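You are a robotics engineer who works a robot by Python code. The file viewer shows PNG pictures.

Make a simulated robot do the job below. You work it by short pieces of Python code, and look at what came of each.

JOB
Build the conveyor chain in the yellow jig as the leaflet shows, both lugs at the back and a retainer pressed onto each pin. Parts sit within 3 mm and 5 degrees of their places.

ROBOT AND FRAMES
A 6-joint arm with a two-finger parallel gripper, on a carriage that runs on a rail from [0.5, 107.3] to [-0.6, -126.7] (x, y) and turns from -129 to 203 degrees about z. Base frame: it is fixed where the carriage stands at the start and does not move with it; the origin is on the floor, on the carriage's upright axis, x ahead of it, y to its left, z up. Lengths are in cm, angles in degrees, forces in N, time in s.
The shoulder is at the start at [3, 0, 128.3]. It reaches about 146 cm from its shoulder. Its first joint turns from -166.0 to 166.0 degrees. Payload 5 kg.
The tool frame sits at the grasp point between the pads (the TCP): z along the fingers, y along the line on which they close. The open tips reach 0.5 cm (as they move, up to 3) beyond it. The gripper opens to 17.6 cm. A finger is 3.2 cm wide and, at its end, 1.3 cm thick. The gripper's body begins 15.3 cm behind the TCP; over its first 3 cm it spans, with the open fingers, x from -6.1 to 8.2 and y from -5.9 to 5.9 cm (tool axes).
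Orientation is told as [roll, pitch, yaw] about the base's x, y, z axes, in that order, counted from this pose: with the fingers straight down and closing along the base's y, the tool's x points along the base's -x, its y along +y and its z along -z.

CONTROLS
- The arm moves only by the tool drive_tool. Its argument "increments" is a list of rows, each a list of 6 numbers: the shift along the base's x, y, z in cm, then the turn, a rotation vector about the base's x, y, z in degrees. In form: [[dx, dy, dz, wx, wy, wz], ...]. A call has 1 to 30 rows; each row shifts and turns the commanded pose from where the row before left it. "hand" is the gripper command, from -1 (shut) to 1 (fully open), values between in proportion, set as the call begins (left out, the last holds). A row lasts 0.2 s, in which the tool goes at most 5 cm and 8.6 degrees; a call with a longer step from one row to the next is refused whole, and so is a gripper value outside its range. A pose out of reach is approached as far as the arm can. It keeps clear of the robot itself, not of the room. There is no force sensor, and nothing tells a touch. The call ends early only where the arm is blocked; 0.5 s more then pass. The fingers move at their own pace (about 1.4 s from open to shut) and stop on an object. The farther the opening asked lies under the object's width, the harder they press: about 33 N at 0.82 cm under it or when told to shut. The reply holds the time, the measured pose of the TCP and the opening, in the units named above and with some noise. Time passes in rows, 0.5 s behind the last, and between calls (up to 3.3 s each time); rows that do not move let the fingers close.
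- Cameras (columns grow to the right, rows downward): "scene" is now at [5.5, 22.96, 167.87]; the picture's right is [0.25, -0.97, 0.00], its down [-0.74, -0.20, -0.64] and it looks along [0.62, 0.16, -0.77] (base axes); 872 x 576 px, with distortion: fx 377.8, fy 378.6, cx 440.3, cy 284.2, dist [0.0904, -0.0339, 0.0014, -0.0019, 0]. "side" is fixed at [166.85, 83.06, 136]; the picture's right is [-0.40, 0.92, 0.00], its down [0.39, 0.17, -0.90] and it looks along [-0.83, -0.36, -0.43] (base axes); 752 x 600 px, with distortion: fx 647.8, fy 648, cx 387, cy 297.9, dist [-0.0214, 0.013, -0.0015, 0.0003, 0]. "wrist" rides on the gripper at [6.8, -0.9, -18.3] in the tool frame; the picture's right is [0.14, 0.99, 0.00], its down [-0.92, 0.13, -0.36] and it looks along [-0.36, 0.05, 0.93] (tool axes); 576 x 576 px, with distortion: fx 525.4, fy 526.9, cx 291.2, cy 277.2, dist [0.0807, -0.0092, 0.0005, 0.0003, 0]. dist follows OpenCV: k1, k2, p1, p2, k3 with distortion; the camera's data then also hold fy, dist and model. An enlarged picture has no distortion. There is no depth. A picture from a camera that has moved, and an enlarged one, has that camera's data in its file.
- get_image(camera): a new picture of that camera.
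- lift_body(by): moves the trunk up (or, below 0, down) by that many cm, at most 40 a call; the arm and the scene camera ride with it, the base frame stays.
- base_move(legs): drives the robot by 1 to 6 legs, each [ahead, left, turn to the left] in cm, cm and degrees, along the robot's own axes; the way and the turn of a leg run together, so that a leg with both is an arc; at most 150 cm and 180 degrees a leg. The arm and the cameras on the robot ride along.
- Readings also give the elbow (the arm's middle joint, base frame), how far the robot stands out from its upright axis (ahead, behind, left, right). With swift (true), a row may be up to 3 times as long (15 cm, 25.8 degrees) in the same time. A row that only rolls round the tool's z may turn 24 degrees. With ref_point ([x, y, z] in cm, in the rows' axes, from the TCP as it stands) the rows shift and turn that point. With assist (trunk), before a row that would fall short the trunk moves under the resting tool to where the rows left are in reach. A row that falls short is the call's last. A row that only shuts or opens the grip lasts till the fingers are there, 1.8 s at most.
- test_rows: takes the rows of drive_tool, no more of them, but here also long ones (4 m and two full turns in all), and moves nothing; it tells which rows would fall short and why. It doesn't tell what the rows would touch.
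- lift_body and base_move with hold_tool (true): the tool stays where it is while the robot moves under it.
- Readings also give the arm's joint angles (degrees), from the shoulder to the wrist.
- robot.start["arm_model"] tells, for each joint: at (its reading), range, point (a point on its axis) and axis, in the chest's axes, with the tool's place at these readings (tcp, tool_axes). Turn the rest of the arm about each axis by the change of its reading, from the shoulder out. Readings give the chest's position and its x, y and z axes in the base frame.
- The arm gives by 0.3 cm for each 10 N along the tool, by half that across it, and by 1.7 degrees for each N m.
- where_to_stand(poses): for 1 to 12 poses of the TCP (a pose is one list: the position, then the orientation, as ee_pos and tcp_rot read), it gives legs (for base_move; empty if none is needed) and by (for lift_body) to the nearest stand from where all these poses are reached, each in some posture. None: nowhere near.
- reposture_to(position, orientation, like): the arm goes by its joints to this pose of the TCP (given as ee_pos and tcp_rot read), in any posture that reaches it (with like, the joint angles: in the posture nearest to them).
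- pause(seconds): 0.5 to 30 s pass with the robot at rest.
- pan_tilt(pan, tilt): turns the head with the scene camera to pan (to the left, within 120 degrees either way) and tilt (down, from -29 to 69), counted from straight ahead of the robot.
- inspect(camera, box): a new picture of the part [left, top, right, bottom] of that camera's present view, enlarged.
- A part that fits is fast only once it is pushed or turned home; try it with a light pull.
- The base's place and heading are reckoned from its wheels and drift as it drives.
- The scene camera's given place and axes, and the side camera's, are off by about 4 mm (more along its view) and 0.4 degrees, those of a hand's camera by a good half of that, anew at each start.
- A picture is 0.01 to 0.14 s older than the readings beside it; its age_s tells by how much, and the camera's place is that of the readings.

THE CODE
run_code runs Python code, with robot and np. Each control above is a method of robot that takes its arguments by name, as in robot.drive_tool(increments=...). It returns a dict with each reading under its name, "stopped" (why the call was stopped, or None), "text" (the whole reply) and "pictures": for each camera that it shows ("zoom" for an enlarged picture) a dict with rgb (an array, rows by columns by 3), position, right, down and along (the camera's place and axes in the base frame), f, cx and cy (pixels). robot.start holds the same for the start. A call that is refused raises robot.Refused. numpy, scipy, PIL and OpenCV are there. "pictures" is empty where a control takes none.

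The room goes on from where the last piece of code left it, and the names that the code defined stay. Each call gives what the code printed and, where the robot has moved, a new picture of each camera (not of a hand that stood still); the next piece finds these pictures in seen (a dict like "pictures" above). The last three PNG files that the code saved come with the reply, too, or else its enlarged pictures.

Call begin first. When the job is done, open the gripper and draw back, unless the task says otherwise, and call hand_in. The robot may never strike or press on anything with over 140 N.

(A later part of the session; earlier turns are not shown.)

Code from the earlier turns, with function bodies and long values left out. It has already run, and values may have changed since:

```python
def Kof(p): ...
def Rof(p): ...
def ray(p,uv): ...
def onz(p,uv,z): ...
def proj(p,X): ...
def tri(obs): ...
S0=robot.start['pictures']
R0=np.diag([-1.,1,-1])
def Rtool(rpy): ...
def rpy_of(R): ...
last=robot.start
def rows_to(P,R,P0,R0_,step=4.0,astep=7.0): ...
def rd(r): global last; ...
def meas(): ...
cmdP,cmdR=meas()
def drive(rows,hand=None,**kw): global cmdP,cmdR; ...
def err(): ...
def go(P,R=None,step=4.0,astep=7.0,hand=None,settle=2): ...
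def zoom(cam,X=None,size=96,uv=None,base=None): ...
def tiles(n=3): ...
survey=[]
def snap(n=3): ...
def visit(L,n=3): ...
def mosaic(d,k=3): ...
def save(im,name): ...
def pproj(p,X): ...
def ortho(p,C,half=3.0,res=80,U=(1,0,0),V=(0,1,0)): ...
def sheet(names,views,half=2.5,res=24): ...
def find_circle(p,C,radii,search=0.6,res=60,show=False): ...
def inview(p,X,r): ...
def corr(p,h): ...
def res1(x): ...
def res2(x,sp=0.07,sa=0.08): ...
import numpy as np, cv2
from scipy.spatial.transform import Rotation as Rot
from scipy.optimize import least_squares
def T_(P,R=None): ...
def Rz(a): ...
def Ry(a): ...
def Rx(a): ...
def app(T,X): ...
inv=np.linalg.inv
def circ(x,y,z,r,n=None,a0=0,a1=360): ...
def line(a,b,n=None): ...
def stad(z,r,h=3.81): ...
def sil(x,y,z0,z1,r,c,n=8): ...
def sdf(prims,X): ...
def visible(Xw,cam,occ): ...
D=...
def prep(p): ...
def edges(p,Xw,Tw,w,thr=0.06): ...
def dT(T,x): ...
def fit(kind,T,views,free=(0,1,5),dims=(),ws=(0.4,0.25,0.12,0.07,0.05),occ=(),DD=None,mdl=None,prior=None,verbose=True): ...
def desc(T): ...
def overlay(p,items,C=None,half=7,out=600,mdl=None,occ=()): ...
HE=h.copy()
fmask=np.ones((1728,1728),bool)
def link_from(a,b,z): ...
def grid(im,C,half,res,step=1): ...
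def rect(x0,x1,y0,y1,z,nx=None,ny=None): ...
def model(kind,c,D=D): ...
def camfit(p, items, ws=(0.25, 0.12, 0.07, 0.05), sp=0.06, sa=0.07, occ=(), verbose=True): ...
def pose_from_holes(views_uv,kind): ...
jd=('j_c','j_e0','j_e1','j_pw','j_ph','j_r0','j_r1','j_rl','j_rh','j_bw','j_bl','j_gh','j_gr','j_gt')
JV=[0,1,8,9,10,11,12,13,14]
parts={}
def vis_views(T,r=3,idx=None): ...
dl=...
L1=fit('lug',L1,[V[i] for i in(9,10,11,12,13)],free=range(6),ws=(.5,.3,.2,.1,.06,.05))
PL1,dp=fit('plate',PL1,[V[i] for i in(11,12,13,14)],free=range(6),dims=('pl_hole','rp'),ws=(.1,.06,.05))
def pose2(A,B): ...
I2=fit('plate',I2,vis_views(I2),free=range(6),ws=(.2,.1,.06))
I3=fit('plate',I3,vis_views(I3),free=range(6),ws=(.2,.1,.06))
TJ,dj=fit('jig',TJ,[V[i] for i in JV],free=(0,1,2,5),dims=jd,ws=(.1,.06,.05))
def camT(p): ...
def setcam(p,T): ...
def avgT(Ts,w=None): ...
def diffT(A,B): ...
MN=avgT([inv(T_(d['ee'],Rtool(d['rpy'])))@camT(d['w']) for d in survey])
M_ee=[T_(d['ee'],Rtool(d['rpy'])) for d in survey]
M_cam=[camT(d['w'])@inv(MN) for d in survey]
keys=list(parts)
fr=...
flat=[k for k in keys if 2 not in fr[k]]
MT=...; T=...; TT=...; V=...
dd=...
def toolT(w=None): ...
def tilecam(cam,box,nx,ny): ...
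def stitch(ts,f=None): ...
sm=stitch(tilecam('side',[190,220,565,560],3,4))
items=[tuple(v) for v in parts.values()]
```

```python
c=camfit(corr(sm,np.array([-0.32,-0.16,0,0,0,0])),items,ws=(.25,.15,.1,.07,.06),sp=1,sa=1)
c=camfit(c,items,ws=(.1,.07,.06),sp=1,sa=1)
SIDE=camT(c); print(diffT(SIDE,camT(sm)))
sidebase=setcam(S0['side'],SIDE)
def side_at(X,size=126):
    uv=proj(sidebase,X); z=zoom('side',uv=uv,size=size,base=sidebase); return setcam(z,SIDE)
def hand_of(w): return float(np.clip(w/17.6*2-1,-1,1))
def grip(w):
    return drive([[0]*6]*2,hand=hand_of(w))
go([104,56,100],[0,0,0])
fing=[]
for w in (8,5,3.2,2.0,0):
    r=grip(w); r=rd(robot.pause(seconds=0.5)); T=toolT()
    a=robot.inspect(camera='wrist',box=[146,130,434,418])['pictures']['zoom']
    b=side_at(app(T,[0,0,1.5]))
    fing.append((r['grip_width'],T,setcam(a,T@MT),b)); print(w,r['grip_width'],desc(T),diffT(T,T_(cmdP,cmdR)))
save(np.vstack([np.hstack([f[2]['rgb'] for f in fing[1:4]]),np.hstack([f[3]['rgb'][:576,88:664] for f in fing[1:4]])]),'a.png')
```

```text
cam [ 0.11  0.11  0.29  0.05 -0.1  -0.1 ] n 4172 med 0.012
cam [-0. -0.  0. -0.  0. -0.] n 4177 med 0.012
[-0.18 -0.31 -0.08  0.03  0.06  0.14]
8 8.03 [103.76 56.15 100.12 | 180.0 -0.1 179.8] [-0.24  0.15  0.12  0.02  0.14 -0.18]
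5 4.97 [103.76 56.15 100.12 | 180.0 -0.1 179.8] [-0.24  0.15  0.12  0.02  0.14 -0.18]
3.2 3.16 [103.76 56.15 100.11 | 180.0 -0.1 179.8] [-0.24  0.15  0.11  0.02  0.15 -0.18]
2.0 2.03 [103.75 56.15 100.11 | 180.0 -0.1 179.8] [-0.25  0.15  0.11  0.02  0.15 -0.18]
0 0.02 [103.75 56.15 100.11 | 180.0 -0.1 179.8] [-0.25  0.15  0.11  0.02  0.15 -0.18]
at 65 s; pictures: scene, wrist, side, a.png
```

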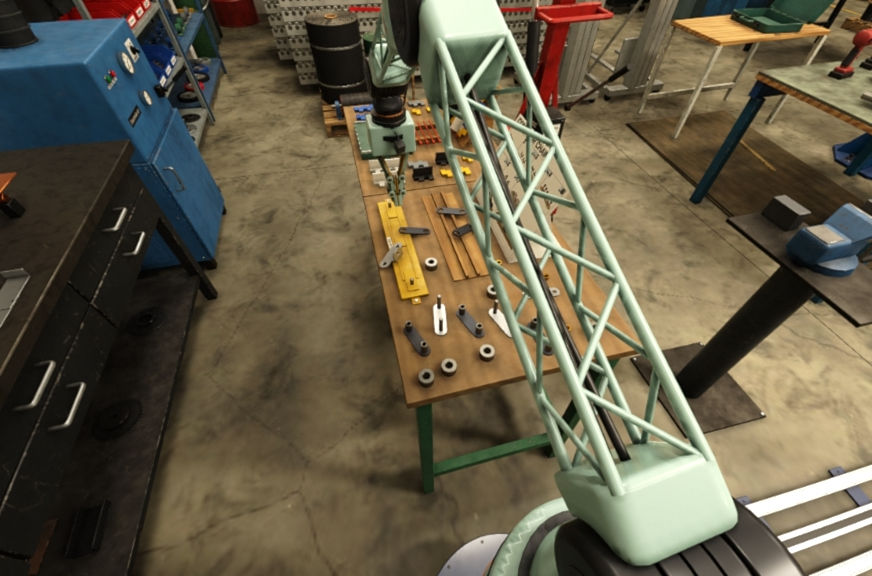

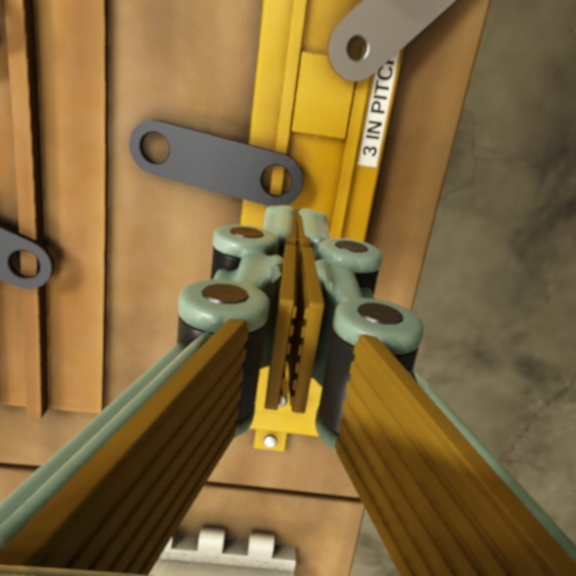

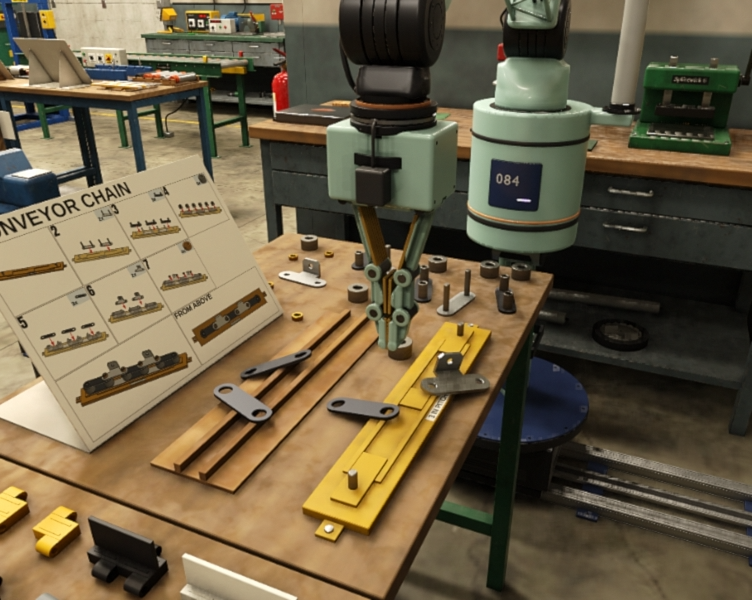

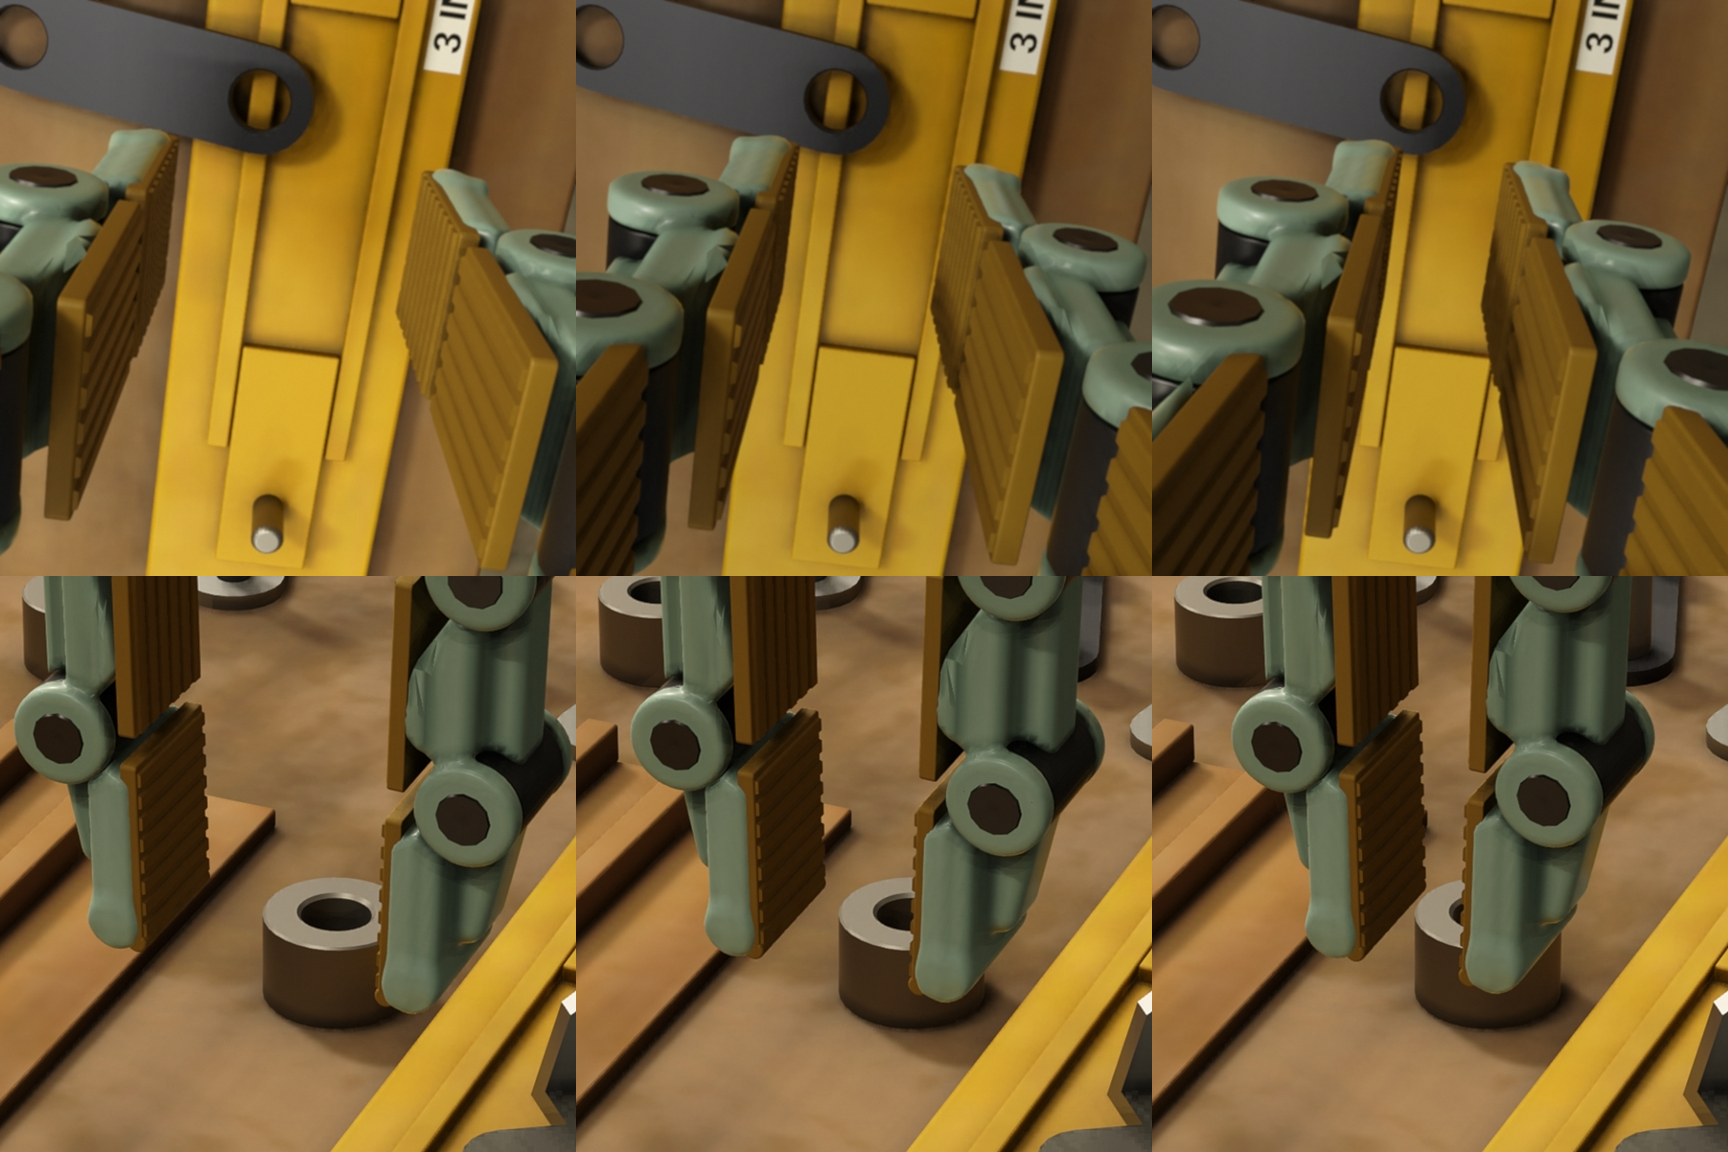

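```python
def onplane(p,uv,T,axis,val):
    o=app(inv(T),p['position']); v=ray(p,uv)[0]@T[:3,:3]; return o+v*(val-o[axis])/v[axis]
pk={1:dict(s=[(143,374),(209,302)],w=[(177,140),(426,173),(397,314)]),2:dict(s=[(760-576,381),(825-576,309)],w=[(798-576,146),(958-576,168),(932-576,306)]),3:dict(s=[(1361-1152,383),(1425-1152,312)],w=[(1400-1152,150),(1506-1152,166),(1482-1152,303)])}
for i,d in pk.items():
    w,T,a,b=fing[i]
    print(w,[onplane(b,(u+88,v),T,1,-w/2) for u,v in d['s']],[onplane(a,uv,T,0,x) for uv,x in zip(d['w'],(1.6,1.6,-1.6))])
    print('  tri',app(inv(T),tri([(b,(d['s'][1][0]+88,d['s'][1][1])),(a,d['w'][0])])[0]))
w,T,a,b=fing[0]
ims=[]
for w,T,a,b in fing:
    # side view rectified on the tool's plane x=-1.6
    im=ortho(b,app(T,[-1.6,0,0]),(6.5,5),40,U=T[:3,1],V=-T[:3,2])
    for z in range(-4,5): cv2.line(im,(0,200+z*40),(520,200+z*40),(0,255,0) if z==3 else (90,90,255),1)
    for y in(-w/2,w/2): cv2.line(im,(int(260+y*40),0),(int(260+y*40),400),(0,255,255),1)
    ims.append(im)
save(np.vstack([np.hstack(ims[:3]),np.hstack(ims[2:])]),'a.png')
```

```text
4.97 [array([-1.68, -2.48,  2.94]), array([ 1.56, -2.48,  2.92])] [array([ 1.6 , -2.48,  2.72]), array([1.6 , 2.59, 2.79]), array([-1.6 ,  2.58,  2.95])]
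  tri [ 1.55 -2.49  2.92]
3.16 [array([-1.67, -1.58,  2.9 ]), array([ 1.57, -1.58,  2.89])] [array([ 1.6 , -1.57,  2.73]), array([1.6 , 1.68, 2.71]), array([-1.6 ,  1.69,  3.12])]
  tri [ 1.56 -1.58  2.88]
2.03 [array([-1.7 , -1.02,  2.8 ]), array([ 1.51, -1.02,  2.81])] [array([ 1.6 , -1.05,  2.69]), array([1.6 , 1.1 , 2.56]), array([-1.6 ,  1.12,  3.1 ])]
  tri [ 1.57 -1.04  2.84]
at 65 s; pictures: a.png
```

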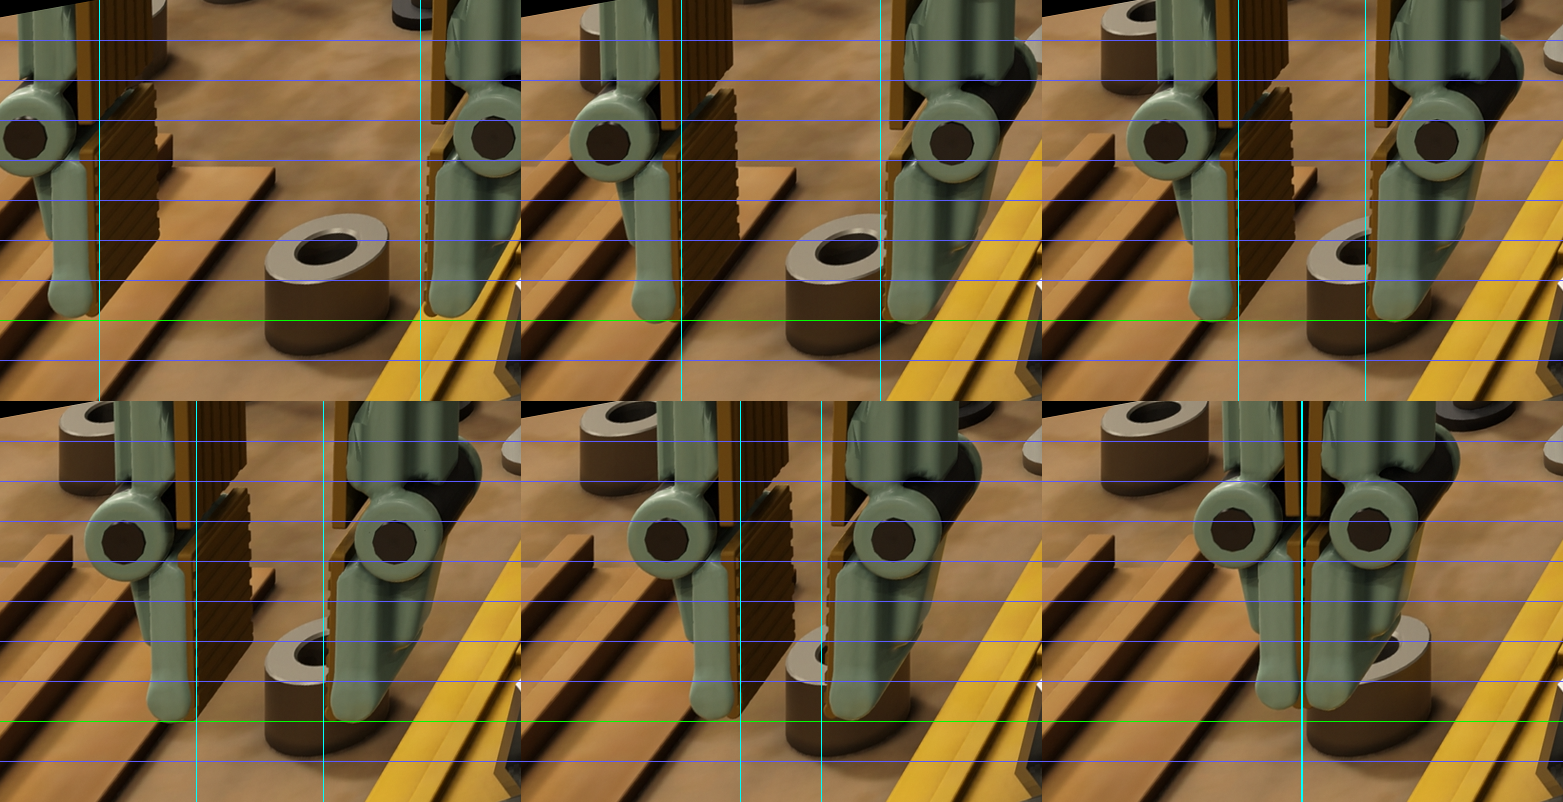

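```python
ZT=float(parts['R1'][1][2,3]); TJ=parts['J'][1]
TIP=2.97
def tipz(w): return float(np.interp(w,[0,2,3.2,5,6,8,9.4,11,17.6],[2.68,2.89,2.97,2.99,2.98,2.89,2.76,2.53,0.5]))
def finger_prims(w):
    pr=[];dz=tipz(w)-2.97
    for s in(-1,1):
        for x,y0,y1,z0,z1 in[(1.68,-0.03,1.35,-1.3,3.03),(2.0,0.55,3.0,-2.7,-0.25),(1.7,0.05,2.9,-7,-1.3),(2.05,0.6,3.3,-8.3,-5.6),(1.75,0.7,4.0,-12,-7)]:
            a,b=sorted([s*(w/2+y0),s*(w/2+y1)]); pr.append(('box',(-x,a,z0+dz),(x,b,z1+dz)))
    return pr
def cmdT(): return T_(cmdP,cmdR)
def goT(T,step=4.0,astep=7.0,hand=None,settle=2): return go(T[:3,3],T[:3,:3],step,astep,hand,settle)
def now():
    return toolT(last['pictures']['wrist']) if last.get('pictures') and 'wrist' in last['pictures'] else toolT()
def rel(x,step=1.0,astep=4.0,hand=None,settle=2):
    x=np.r_[x,np.zeros(6-len(x))]; return goT(dT(cmdT(),x),step,astep,hand,settle)
def servo(T,tol=0.05,atol=0.15,n=4,step=2.0,verbose=True,gain=0.85):
    for i in range(n+1):
        e=diffT(T,now())
        if (np.linalg.norm(e[:3])<tol*1.5 and np.linalg.norm(e[3:])<atol*1.5) or i==n: break
        big=np.linalg.norm(e[:3])>0.5 or np.linalg.norm(e[3:])>2
        r=rel(e if big else e*gain,step=step)
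        if r['stopped']: break
    if verbose: print('servo',i,'err',-e,'bias',diffT(cmdT(),now()))
def up(T,d): return T@T_([0,0,-d])       # back along the tool's z
def lift(T,d): return T_([0,0,d])@T      # up along base z
def travel(T,z=101,hand=None):
    if cmdP[2]<z-0.2: go([cmdP[0],cmdP[1],z],step=2.5,settle=0)
    go([T[0,3],T[1,3],max(z,T[2,3])],T[:3,:3],hand=hand,settle=0)
    return goT(T,step=2.5)
def wview(X=None,half=8.0,n=2):
    # sharp wrist picture round X, with the calibrated pose
    T=now(); base=setcam(S0['wrist'],T@MT)
    if X is None: X=app(T,[0,0,2.5])
    uv=proj(base,X); s=int(min(288,half*525/np.linalg.norm(X-base['position']))); s-=s%n
    c=np.clip(uv.round().astype(int),s,576-s)
    p=setcam(stitch(tilecam('wrist',[int(c[0]-s),int(c[1]-s),int(c[0]+s),int(c[1]+s)],n,n)),T@MT)
    p['occ']=[(T,finger_prims(last['grip_width']))]; p['T']=T
    return p
def sview(X,size=126):
    p=side_at(X,size); p['occ']=[(now(),finger_prims(last['grip_width']))]; return p
def grasp_pose(Tp,pos,yaw=0,pitch=0):
    # tool pose: fingertip middle at pos (part frame), tool turned by yaw about the part's z
    R=Tp[:3,:3]@Rz(yaw)@Ry(pitch)@R0
    return T_(app(Tp,pos),R)
def tcp_from_tip(Ttip,w): return Ttip@T_([0,0,-tipz(w)])
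def others(*ex): return [(T,model(kd,np.zeros(3),D)[1]) for k,(kd,T) in parts.items() if k not in ex]
def show(*ims,name='a.png'):
    H=max(i.shape[0] for i in ims); save(np.hstack([np.pad(i,((0,H-i.shape[0]),(0,0),(0,0))) for i in ims]),name)
G=tcp_from_tip(grasp_pose(parts['I1'][1],[-0.2,0,0.0],yaw=0),3.2); print(desc(G),rpy_of(G[:3,:3]))
travel(up(G,5),hand=hand_of(5.0)); servo(up(G,5))
w=wview(parts['I1'][1][:3,3]); s=sview(parts['I1'][1][:3,3])
T=fit('plate',parts['I1'][1],[w],free=(0,1,5),ws=(.2,.1,.05))
show(overlay(w,[('plate',T)],out=800),overlay(s,[('plate',T)],out=800))
```

```text
[102.84 50.82 88.79 | 179.5 10.5 -95.1] [  0.52 -10.55  84.92]
servo 4 err [ 0.03  0.05  0.04 -0.18  0.08 -0.  ] bias [-0.08  0.01 -0.05  0.32 -0.25 -0.07]
plate [102.84 51.60 85.90 | 0.5 -10.5 84.8] n [191] med 0.008 {}
at 73 s; pictures: scene, wrist, side, a.png
```

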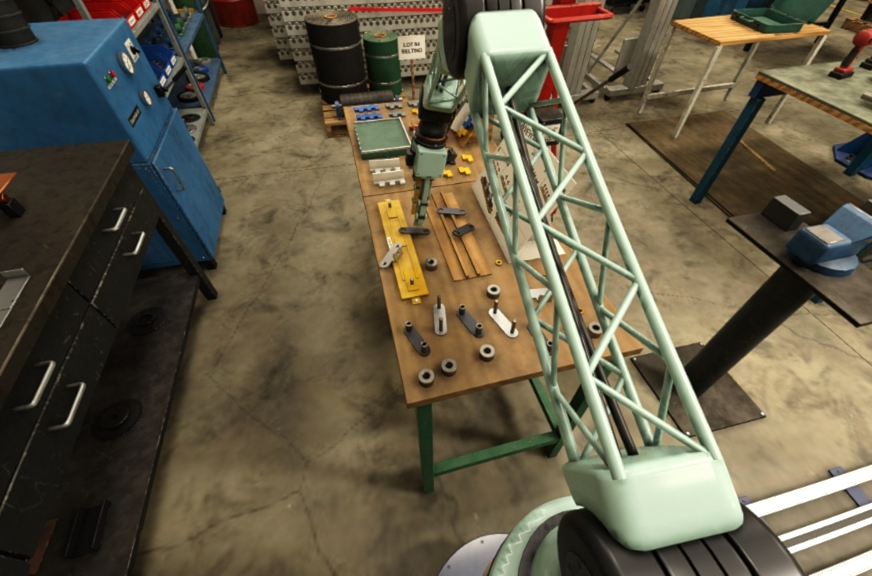

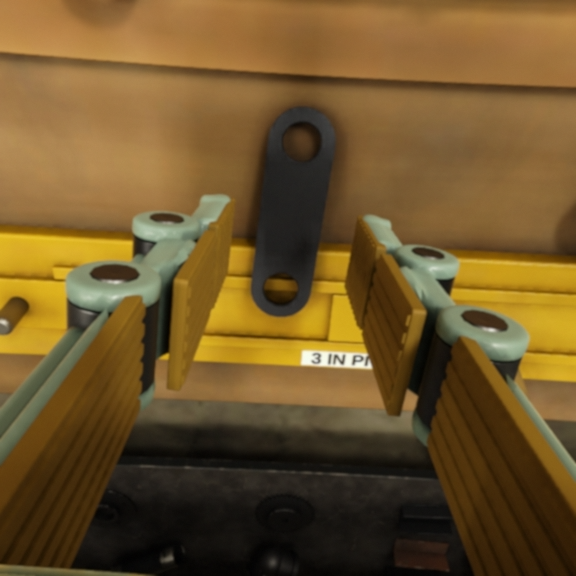

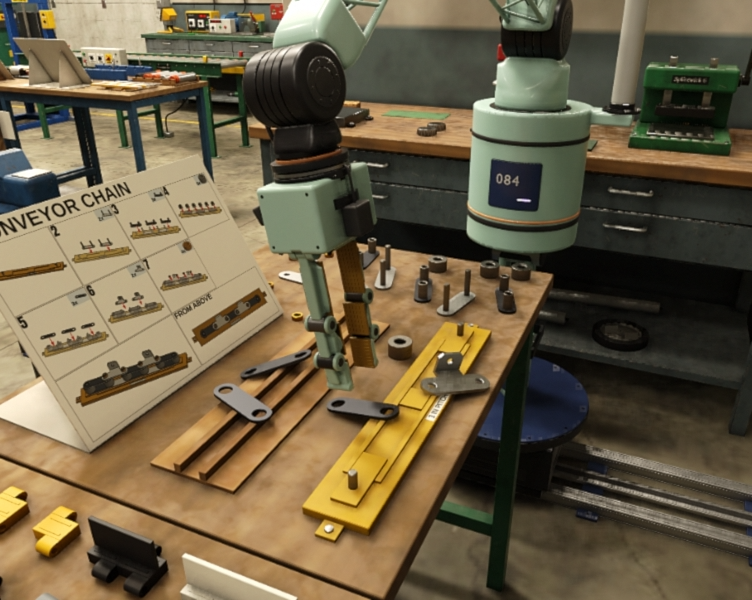

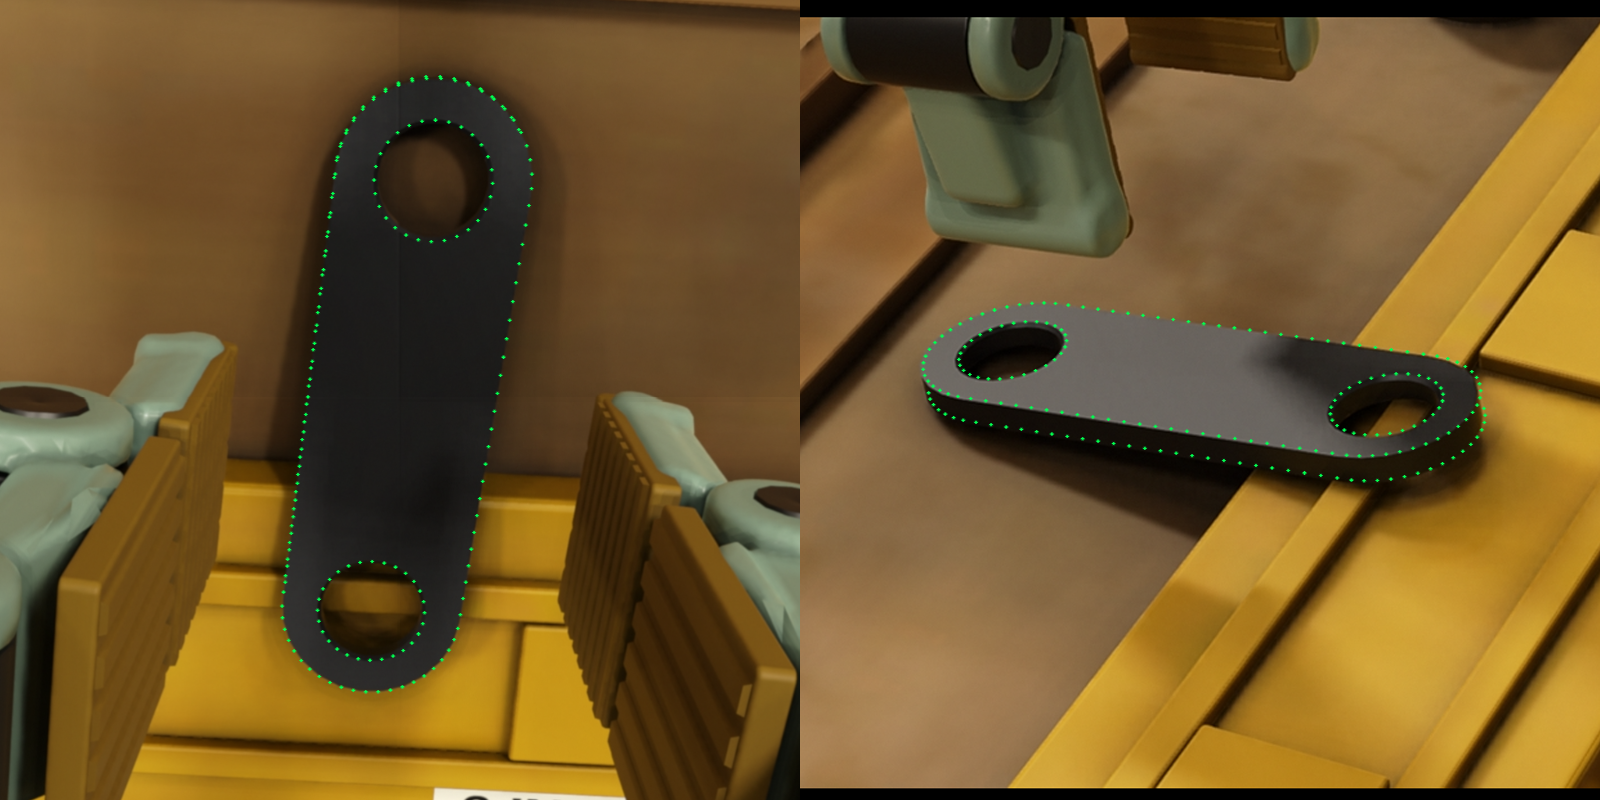

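```python
def steps(Ts,gain=0.6,verbose=True,step=1.0):
    # go through the poses; each move also takes out part of the error left by the one before
    prev=None
    for T in Ts:
        Tn=now()
        if prev is None: x=diffT(T,Tn)
        else: x=diffT(T,prev)+gain*diffT(prev,Tn)
        r=rel(x,step=step); prev=T
        if verbose: print('  step',np.round(T[2,3],2),'err',diffT(now(),T),'bias',diffT(cmdT(),now()))
        if r['stopped']: return False
    return True
G=tcp_from_tip(grasp_pose(T,[-0.2,0,0.0],yaw=0),3.2)
steps([up(G,d) for d in(3,1.5,0.6,0)]); servo(G,n=2)
r=grip(2.2); r=rd(robot.pause(seconds=0.5)); print(r['grip_width'],diffT(now(),G))
H=inv(now())@T
rel([0,0,4],step=0.8)
w=wview(); s=sview(app(now(),[0,0,2]))
Tf=fit('plate',now()@H,[w,s],free=range(6),ws=(.3,.2,.1,.05)); print(desc(H),desc(inv(now())@Tf),last['grip_width'])
show(overlay(w,[('plate',Tf)],out=800),overlay(s,[('plate',Tf)],out=800))
```

```text
step 91.73 err [-0.01 -0.12 -0.17  0.36 -0.08  0.16] bias [-0.07  0.12  0.12 -0.03 -0.17 -0.23]
  step 90.26 err [-0.1  -0.02 -0.04  0.33 -0.06 -0.34] bias [ 0.03  0.1   0.09 -0.22 -0.14  0.17]
  step 89.38 err [-0.04  0.11 -0.07 -0.21  0.02  0.12] bias [ 0.03 -0.02  0.14  0.12 -0.19 -0.09]
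  step 88.79 err [-0.01 -0.02 -0.02 -0.19 -0.    0.15] bias [ 0.03  0.04  0.13  0.23 -0.17 -0.19]
servo 2 err [-0.02 -0.04  0.03 -0.26  0.08  0.08] bias [ 0.05  0.1   0.11  0.26 -0.23  0.05]
3.21 [-0.01 -0.04  0.01 -0.24  0.07  0.07]
plate [102.79 51.66 89.80 | 1.2 -10.6 84.8] n [153, 130] med 0.010 {}
[-0.25 -0.01 2.99 | 179.9 0.3 -179.9] [-0.20 0.04 3.10 | -179.6 0.3 -179.8] 3.21
at 81 s; pictures: scene, wrist, side, a.png
```

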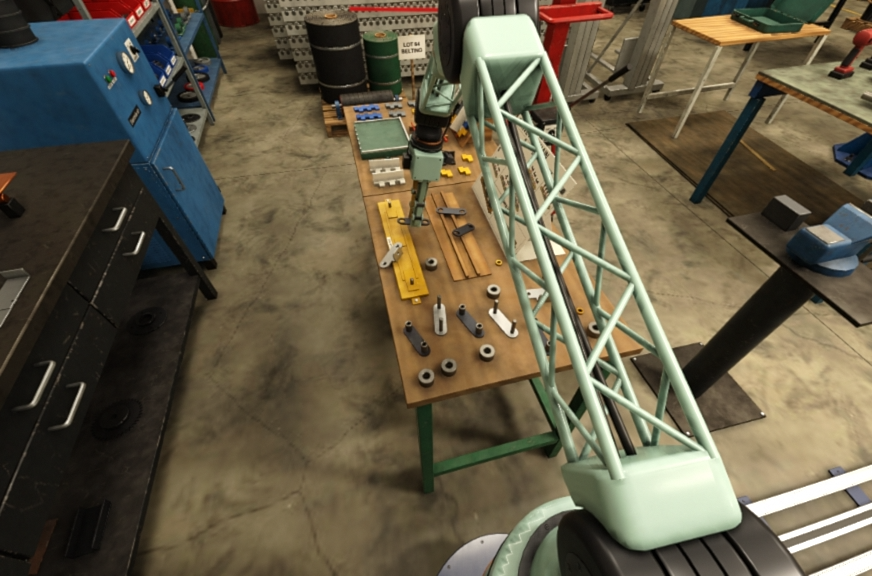

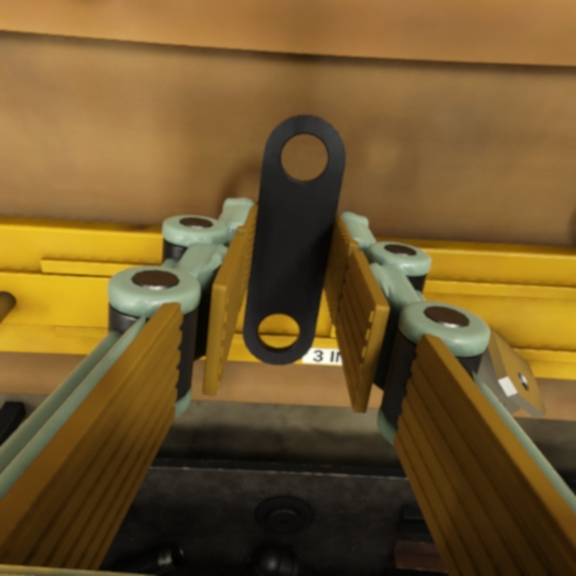

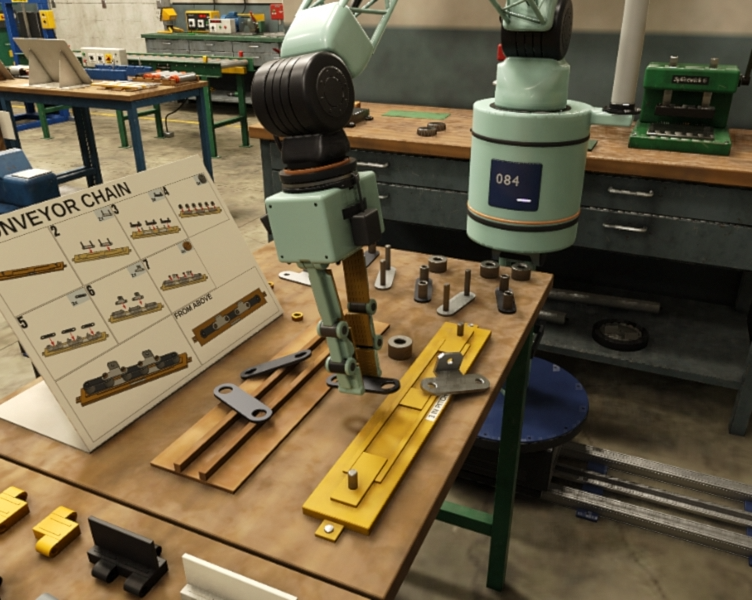

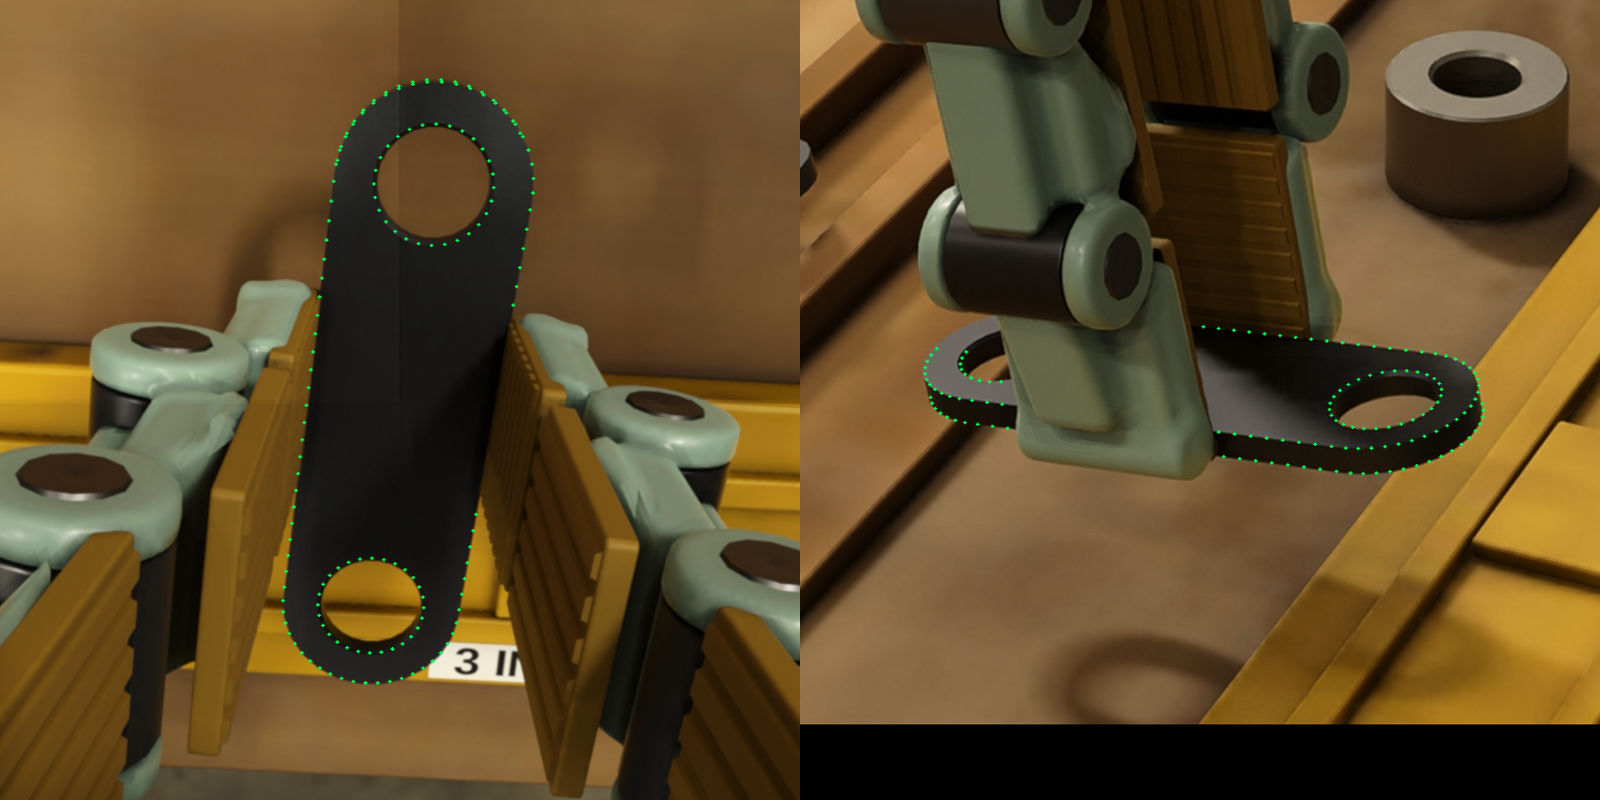

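```python
H=inv(now())@Tf
print(onz(V[12],[(400,50),(448,50),(600,50),(656,50),(353,1583),(389,1586),(492,1596),(527,1599)],86.72))
Tg=T_([86.0,38.9,86.72],Rz(90))
Gt=Tg@inv(H)
travel(lift(Gt,3),z=97); servo(lift(Gt,3),n=1,atol=0.4)
w=wview(); s=sview(Tg[:3,3])
show(overlay(w,[('plate',now()@H),('plate',Tg,(255,0,0))],out=800),overlay(s,[('plate',now()@H),('plate',Tg,(255,0,0))],out=800))
```

```text
[[ 85.77  36.7   86.72]
 [ 85.65  37.55  86.72]
 [ 85.28  40.22  86.72]
 [ 85.14  41.21  86.72]
 [122.05  36.5   86.72]
 [122.03  37.43  86.72]
 [122.04  40.11  86.72]
 [122.03  41.02  86.72]]
servo 1 err [-0.03 -0.09  0.09 -0.06  0.06  0.25] bias [ 0.06 -0.06 -0.04  0.13 -0.1  -0.  ]
at 85 s; pictures: scene, wrist, side, a.png
```

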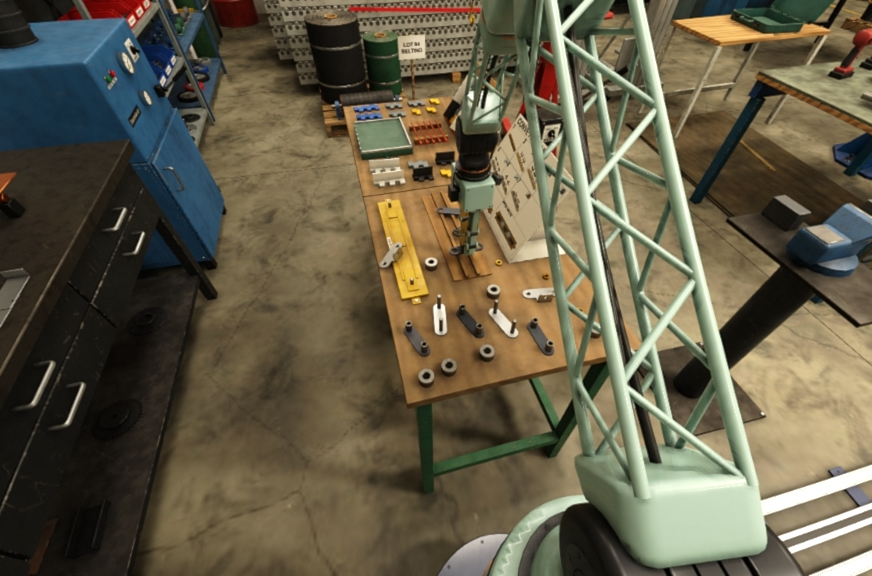

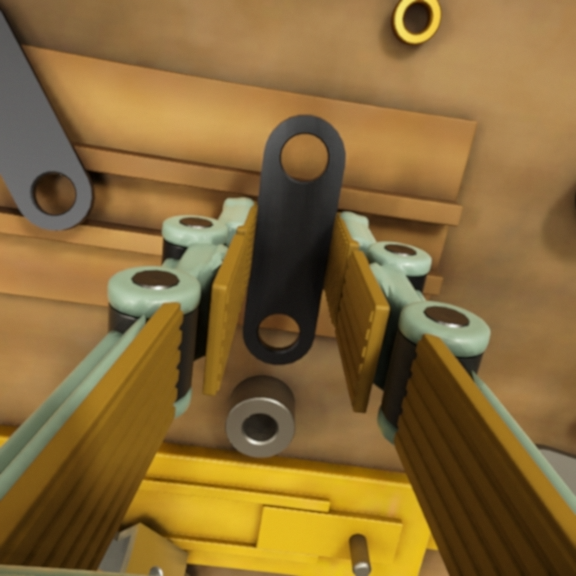

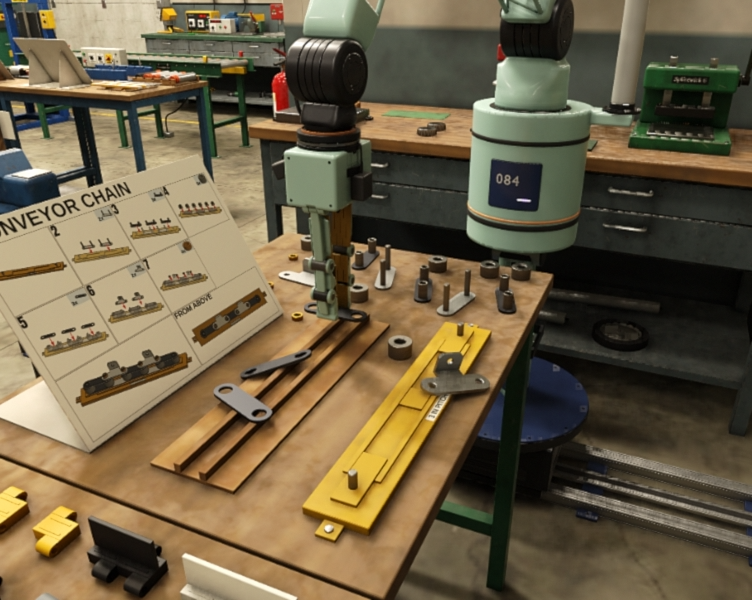

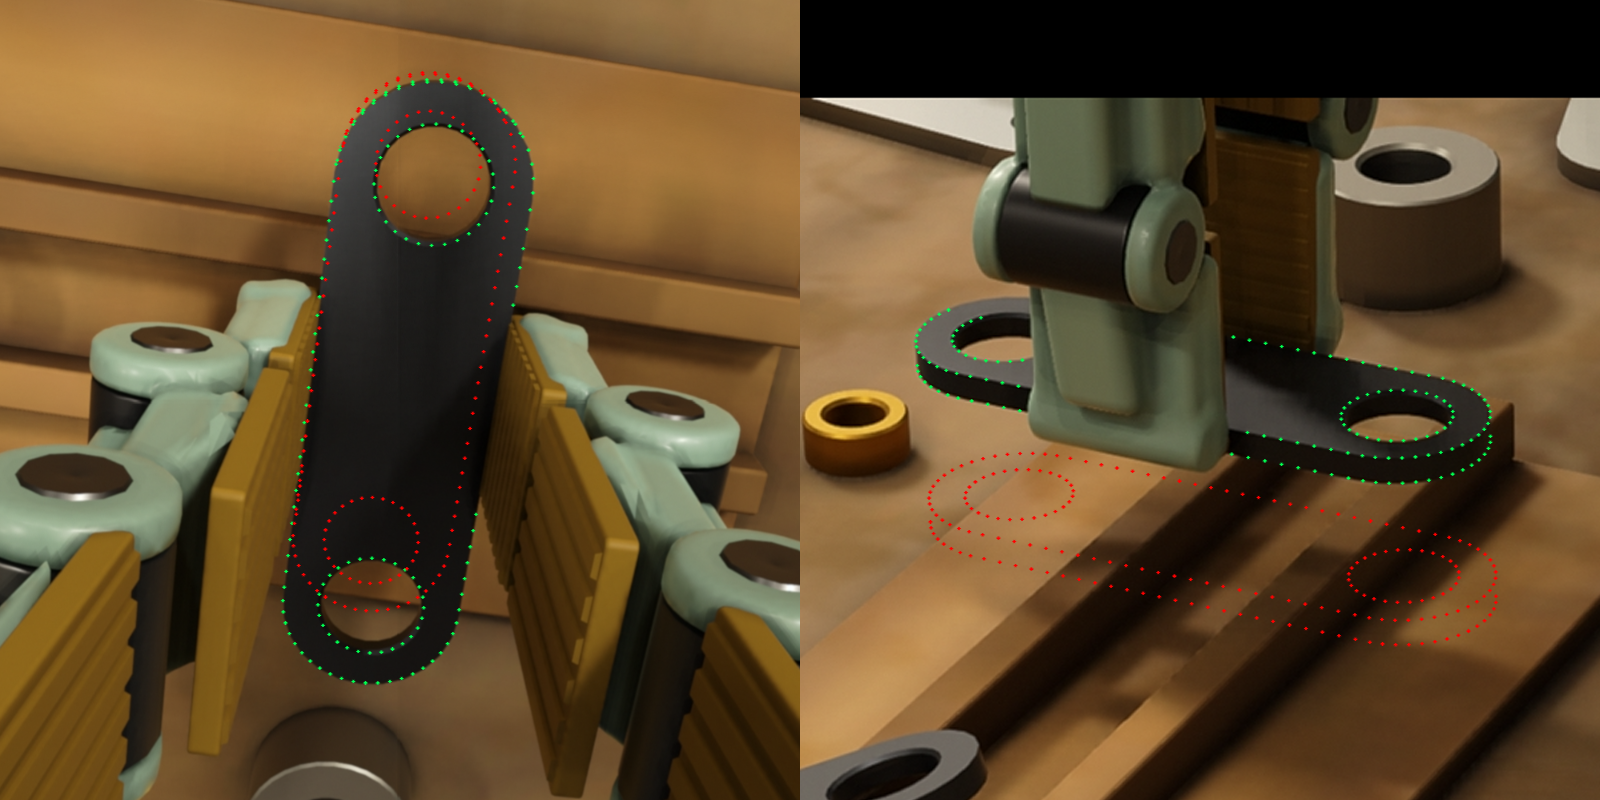

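```python
def dead(e,db=0.3):
    e=e.copy(); e[3:]=np.sign(e[3:])*np.maximum(np.abs(e[3:])-db,0); return e
def steps(Ts,gain=0.6,verbose=True,step=1.0,zgain=None):
    prev=None
    for T in Ts:
        Tn=now()
        if prev is None:
            x=diffT(T,Tn)
            if np.linalg.norm(x[3:])<1.5: x=dead(x,0.2)
        else:
            c=gain*dead(diffT(prev,Tn),0.2)
            if zgain is not None: c[2]*=zgain/gain
            x=diffT(T,prev)+c
        r=rel(x,step=step); prev=T
        if verbose: print('  step',np.round(T[2,3],2),'err',diffT(now(),T),'bias',diffT(cmdT(),now()))
        if r['stopped']: return False
    return True
def servo(T,tol=0.07,n=3,step=2.0,verbose=True,gain=0.75):
    for i in range(n+1):
        e=diffT(T,now())
        if (np.linalg.norm(e[:3])<tol and np.abs(e[3:]).max()<0.35) or i==n: break
        big=np.linalg.norm(e[:3])>0.5 or np.linalg.norm(e[3:])>2
        r=rel(e if big else dead(e,0.15)*gain,step=step)
        if r['stopped']: break
    if verbose: print('servo',i,'err',-e,'bias',diffT(cmdT(),now()))
steps([lift(Gt,d) for d in(1.2,0.4,0.1,-0.05)],step=0.6)
grip(5.0); rel([0,0,5],step=1.5)
w=wview(Tg[:3,3]); s=sview(Tg[:3,3])
T=fit('plate',Tg,[w,s],free=range(6),ws=(.3,.2,.1,.05)); parts['I1'][1]=T
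im1=overlay(s,[('plate',T)],out=600)
def tab_grasp(Tl,yaw): return tcp_from_tip(grasp_pose(Tl,[0,(D['lg_y0']+D['lg_y1'])/2,0.9],yaw=yaw),0.5)
G=tab_grasp(parts['L1'][1],180); print(rpy_of(G[:3,:3]))
travel(up(G,5),hand=hand_of(2.6)); servo(up(G,5))
w=wview(parts['L1'][1][:3,3]); s=sview(parts['L1'][1][:3,3])
T=fit('lug',parts['L1'][1],[w],free=(0,1,5),ws=(.2,.1,.05))
show(im1,overlay(w,[('lug',T)],out=600),overlay(s,[('lug',T)],out=600))
```

```text
step 91.02 err [ 0.01 -0.07 -0.08 -0.05  0.03  0.25] bias [ 0.05  0.01  0.04  0.12 -0.06 -0.05]
  step 90.22 err [-0.02 -0.06  0.09 -0.05  0.03  0.27] bias [ 0.08  0.04 -0.09  0.12 -0.06 -0.1 ]
  step 89.92 err [ 0.01  0.06 -0.16 -0.05  0.06  0.25] bias [ 0.06 -0.04  0.12  0.12 -0.1  -0.12]
  step 89.77 err [-0.01 -0.08 -0.02 -0.05 -0.01  0.23] bias [ 0.07  0.06  0.07  0.12 -0.03 -0.14]
plate [85.93 38.76 86.65 | 0.3 -0.0 90.0] n [152, 193] med 0.008 {}
[-10.18  -9.63 -42.85]
servo 3 err [-0.04  0.05 -0.02  0.01  0.07 -0.19] bias [ 0.17 -0.03  0.1  -0.01 -0.07  0.33]
lug [92.84 61.09 86.18 | 10.2 9.6 137.2] n [177] med 0.011 {}
at 99 s; pictures: scene, wrist, side, a.png
```

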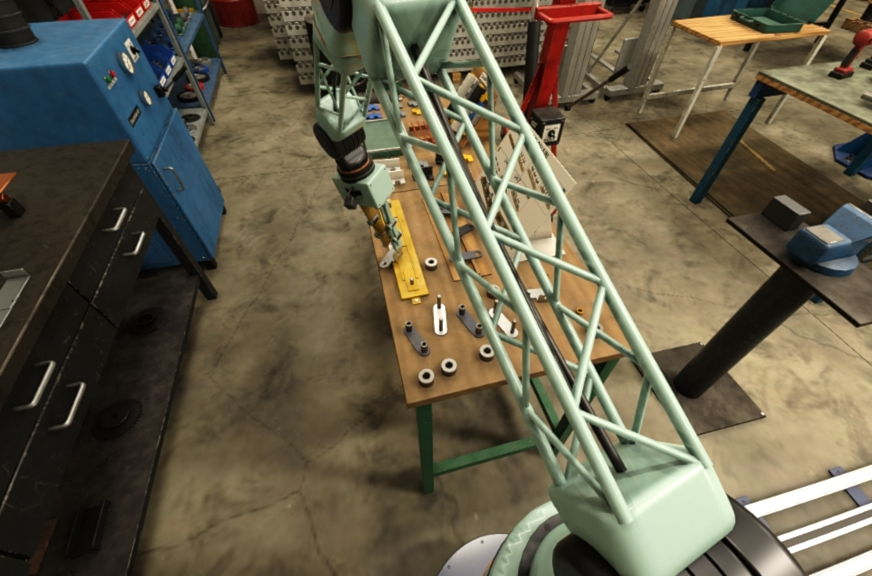

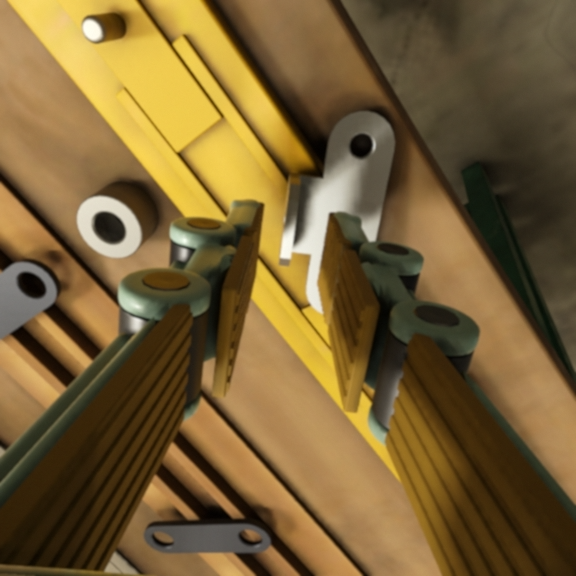

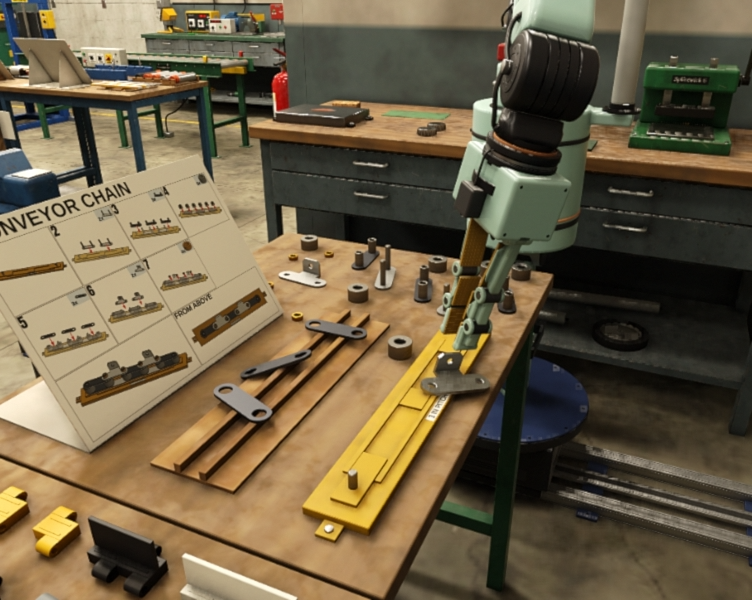

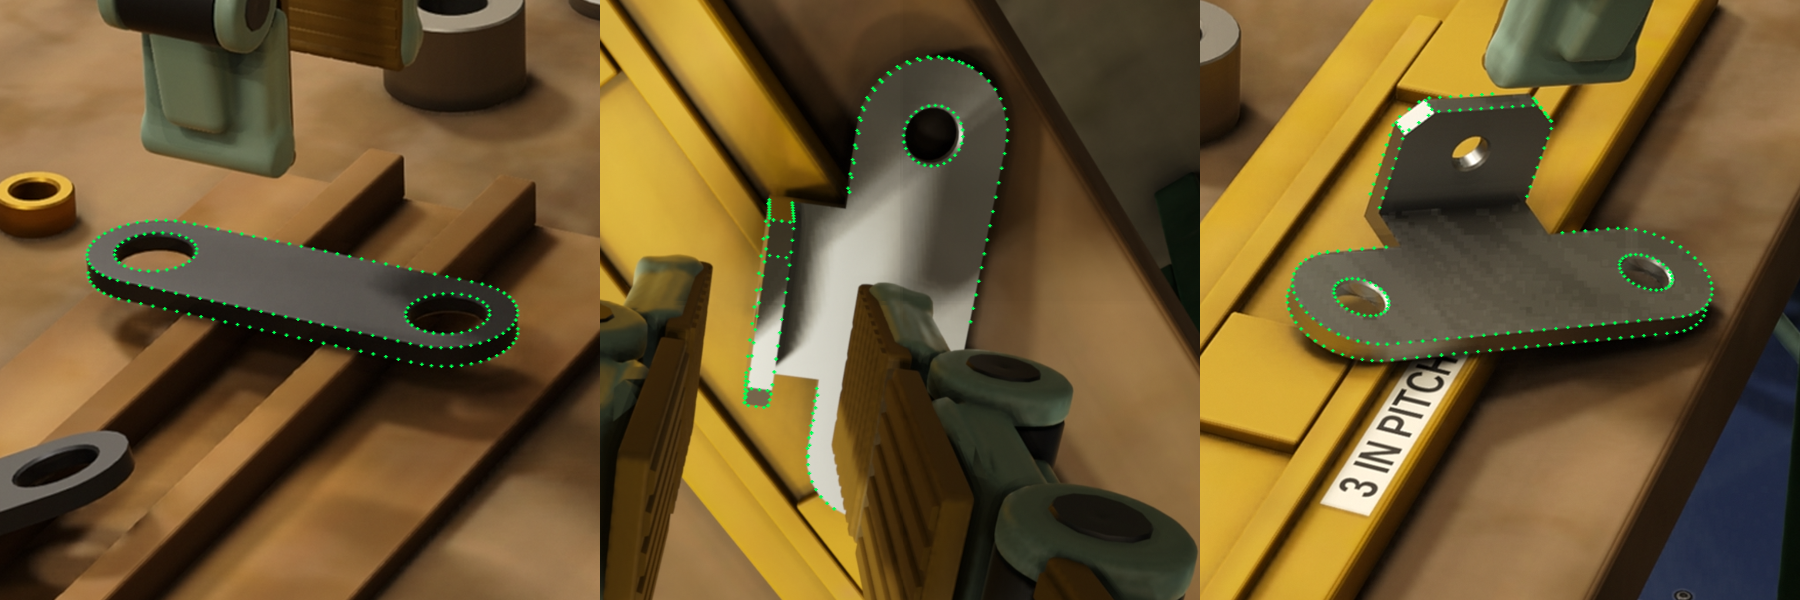

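```python
G=tab_grasp(T,180)@T_([0,0,-0.1])
steps([up(G,d) for d in(3,1.5,0.6,0)]); servo(G,n=1)
grip(1.2); r=grip(0); r=rd(robot.pause(seconds=0.5)); print(r['grip_width'],diffT(now(),G))
H=inv(now())@T
rel([0,0,4],step=0.8)
w=wview(); s=sview(app(now(),[0,0,2]))
Tf=fit('lug',now()@H,[w,s],free=range(6),ws=(.3,.2,.1,.05)); print(desc(H),desc(inv(now())@Tf),last['grip_width'])
show(overlay(w,[('lug',Tf)],out=800),overlay(s,[('lug',Tf)],out=800))
```

```text
step 93.25 err [ 0.11  0.13  0.03  0.06  0.08 -0.33] bias [ 0.06 -0.16  0.08 -0.06 -0.08  0.47]
  step 91.79 err [-0.11 -0.09  0.08  0.02  0.11 -0.33] bias [ 0.21 -0.02  0.01 -0.02 -0.11  0.54]
  step 90.92 err [-0.02  0.03  0.04 -0.05  0.08  0.16] bias [ 0.19 -0.09  0.    0.05 -0.08  0.13]
  step 90.34 err [-0.07 -0.07 -0.04 -0.09  0.05  0.12] bias [ 0.26 -0.01  0.05  0.09 -0.05  0.17]
servo 1 err [ 0.03  0.06  0.   -0.11  0.05  0.21] bias [ 0.21 -0.09  0.04  0.11 -0.05  0.08]
0.49 [ 0.02  0.01 -0.02 -0.1   0.03  0.21]
lug [92.72 61.11 90.07 | 10.8 9.5 137.6] n [115, 204] med 0.007 {}
[-0.00 3.04 3.71 | 179.9 0.1 0.2] [0.11 3.10 3.67 | -179.6 -0.0 -0.2] 0.49
at 107 s; pictures: scene, wrist, side, a.png
```

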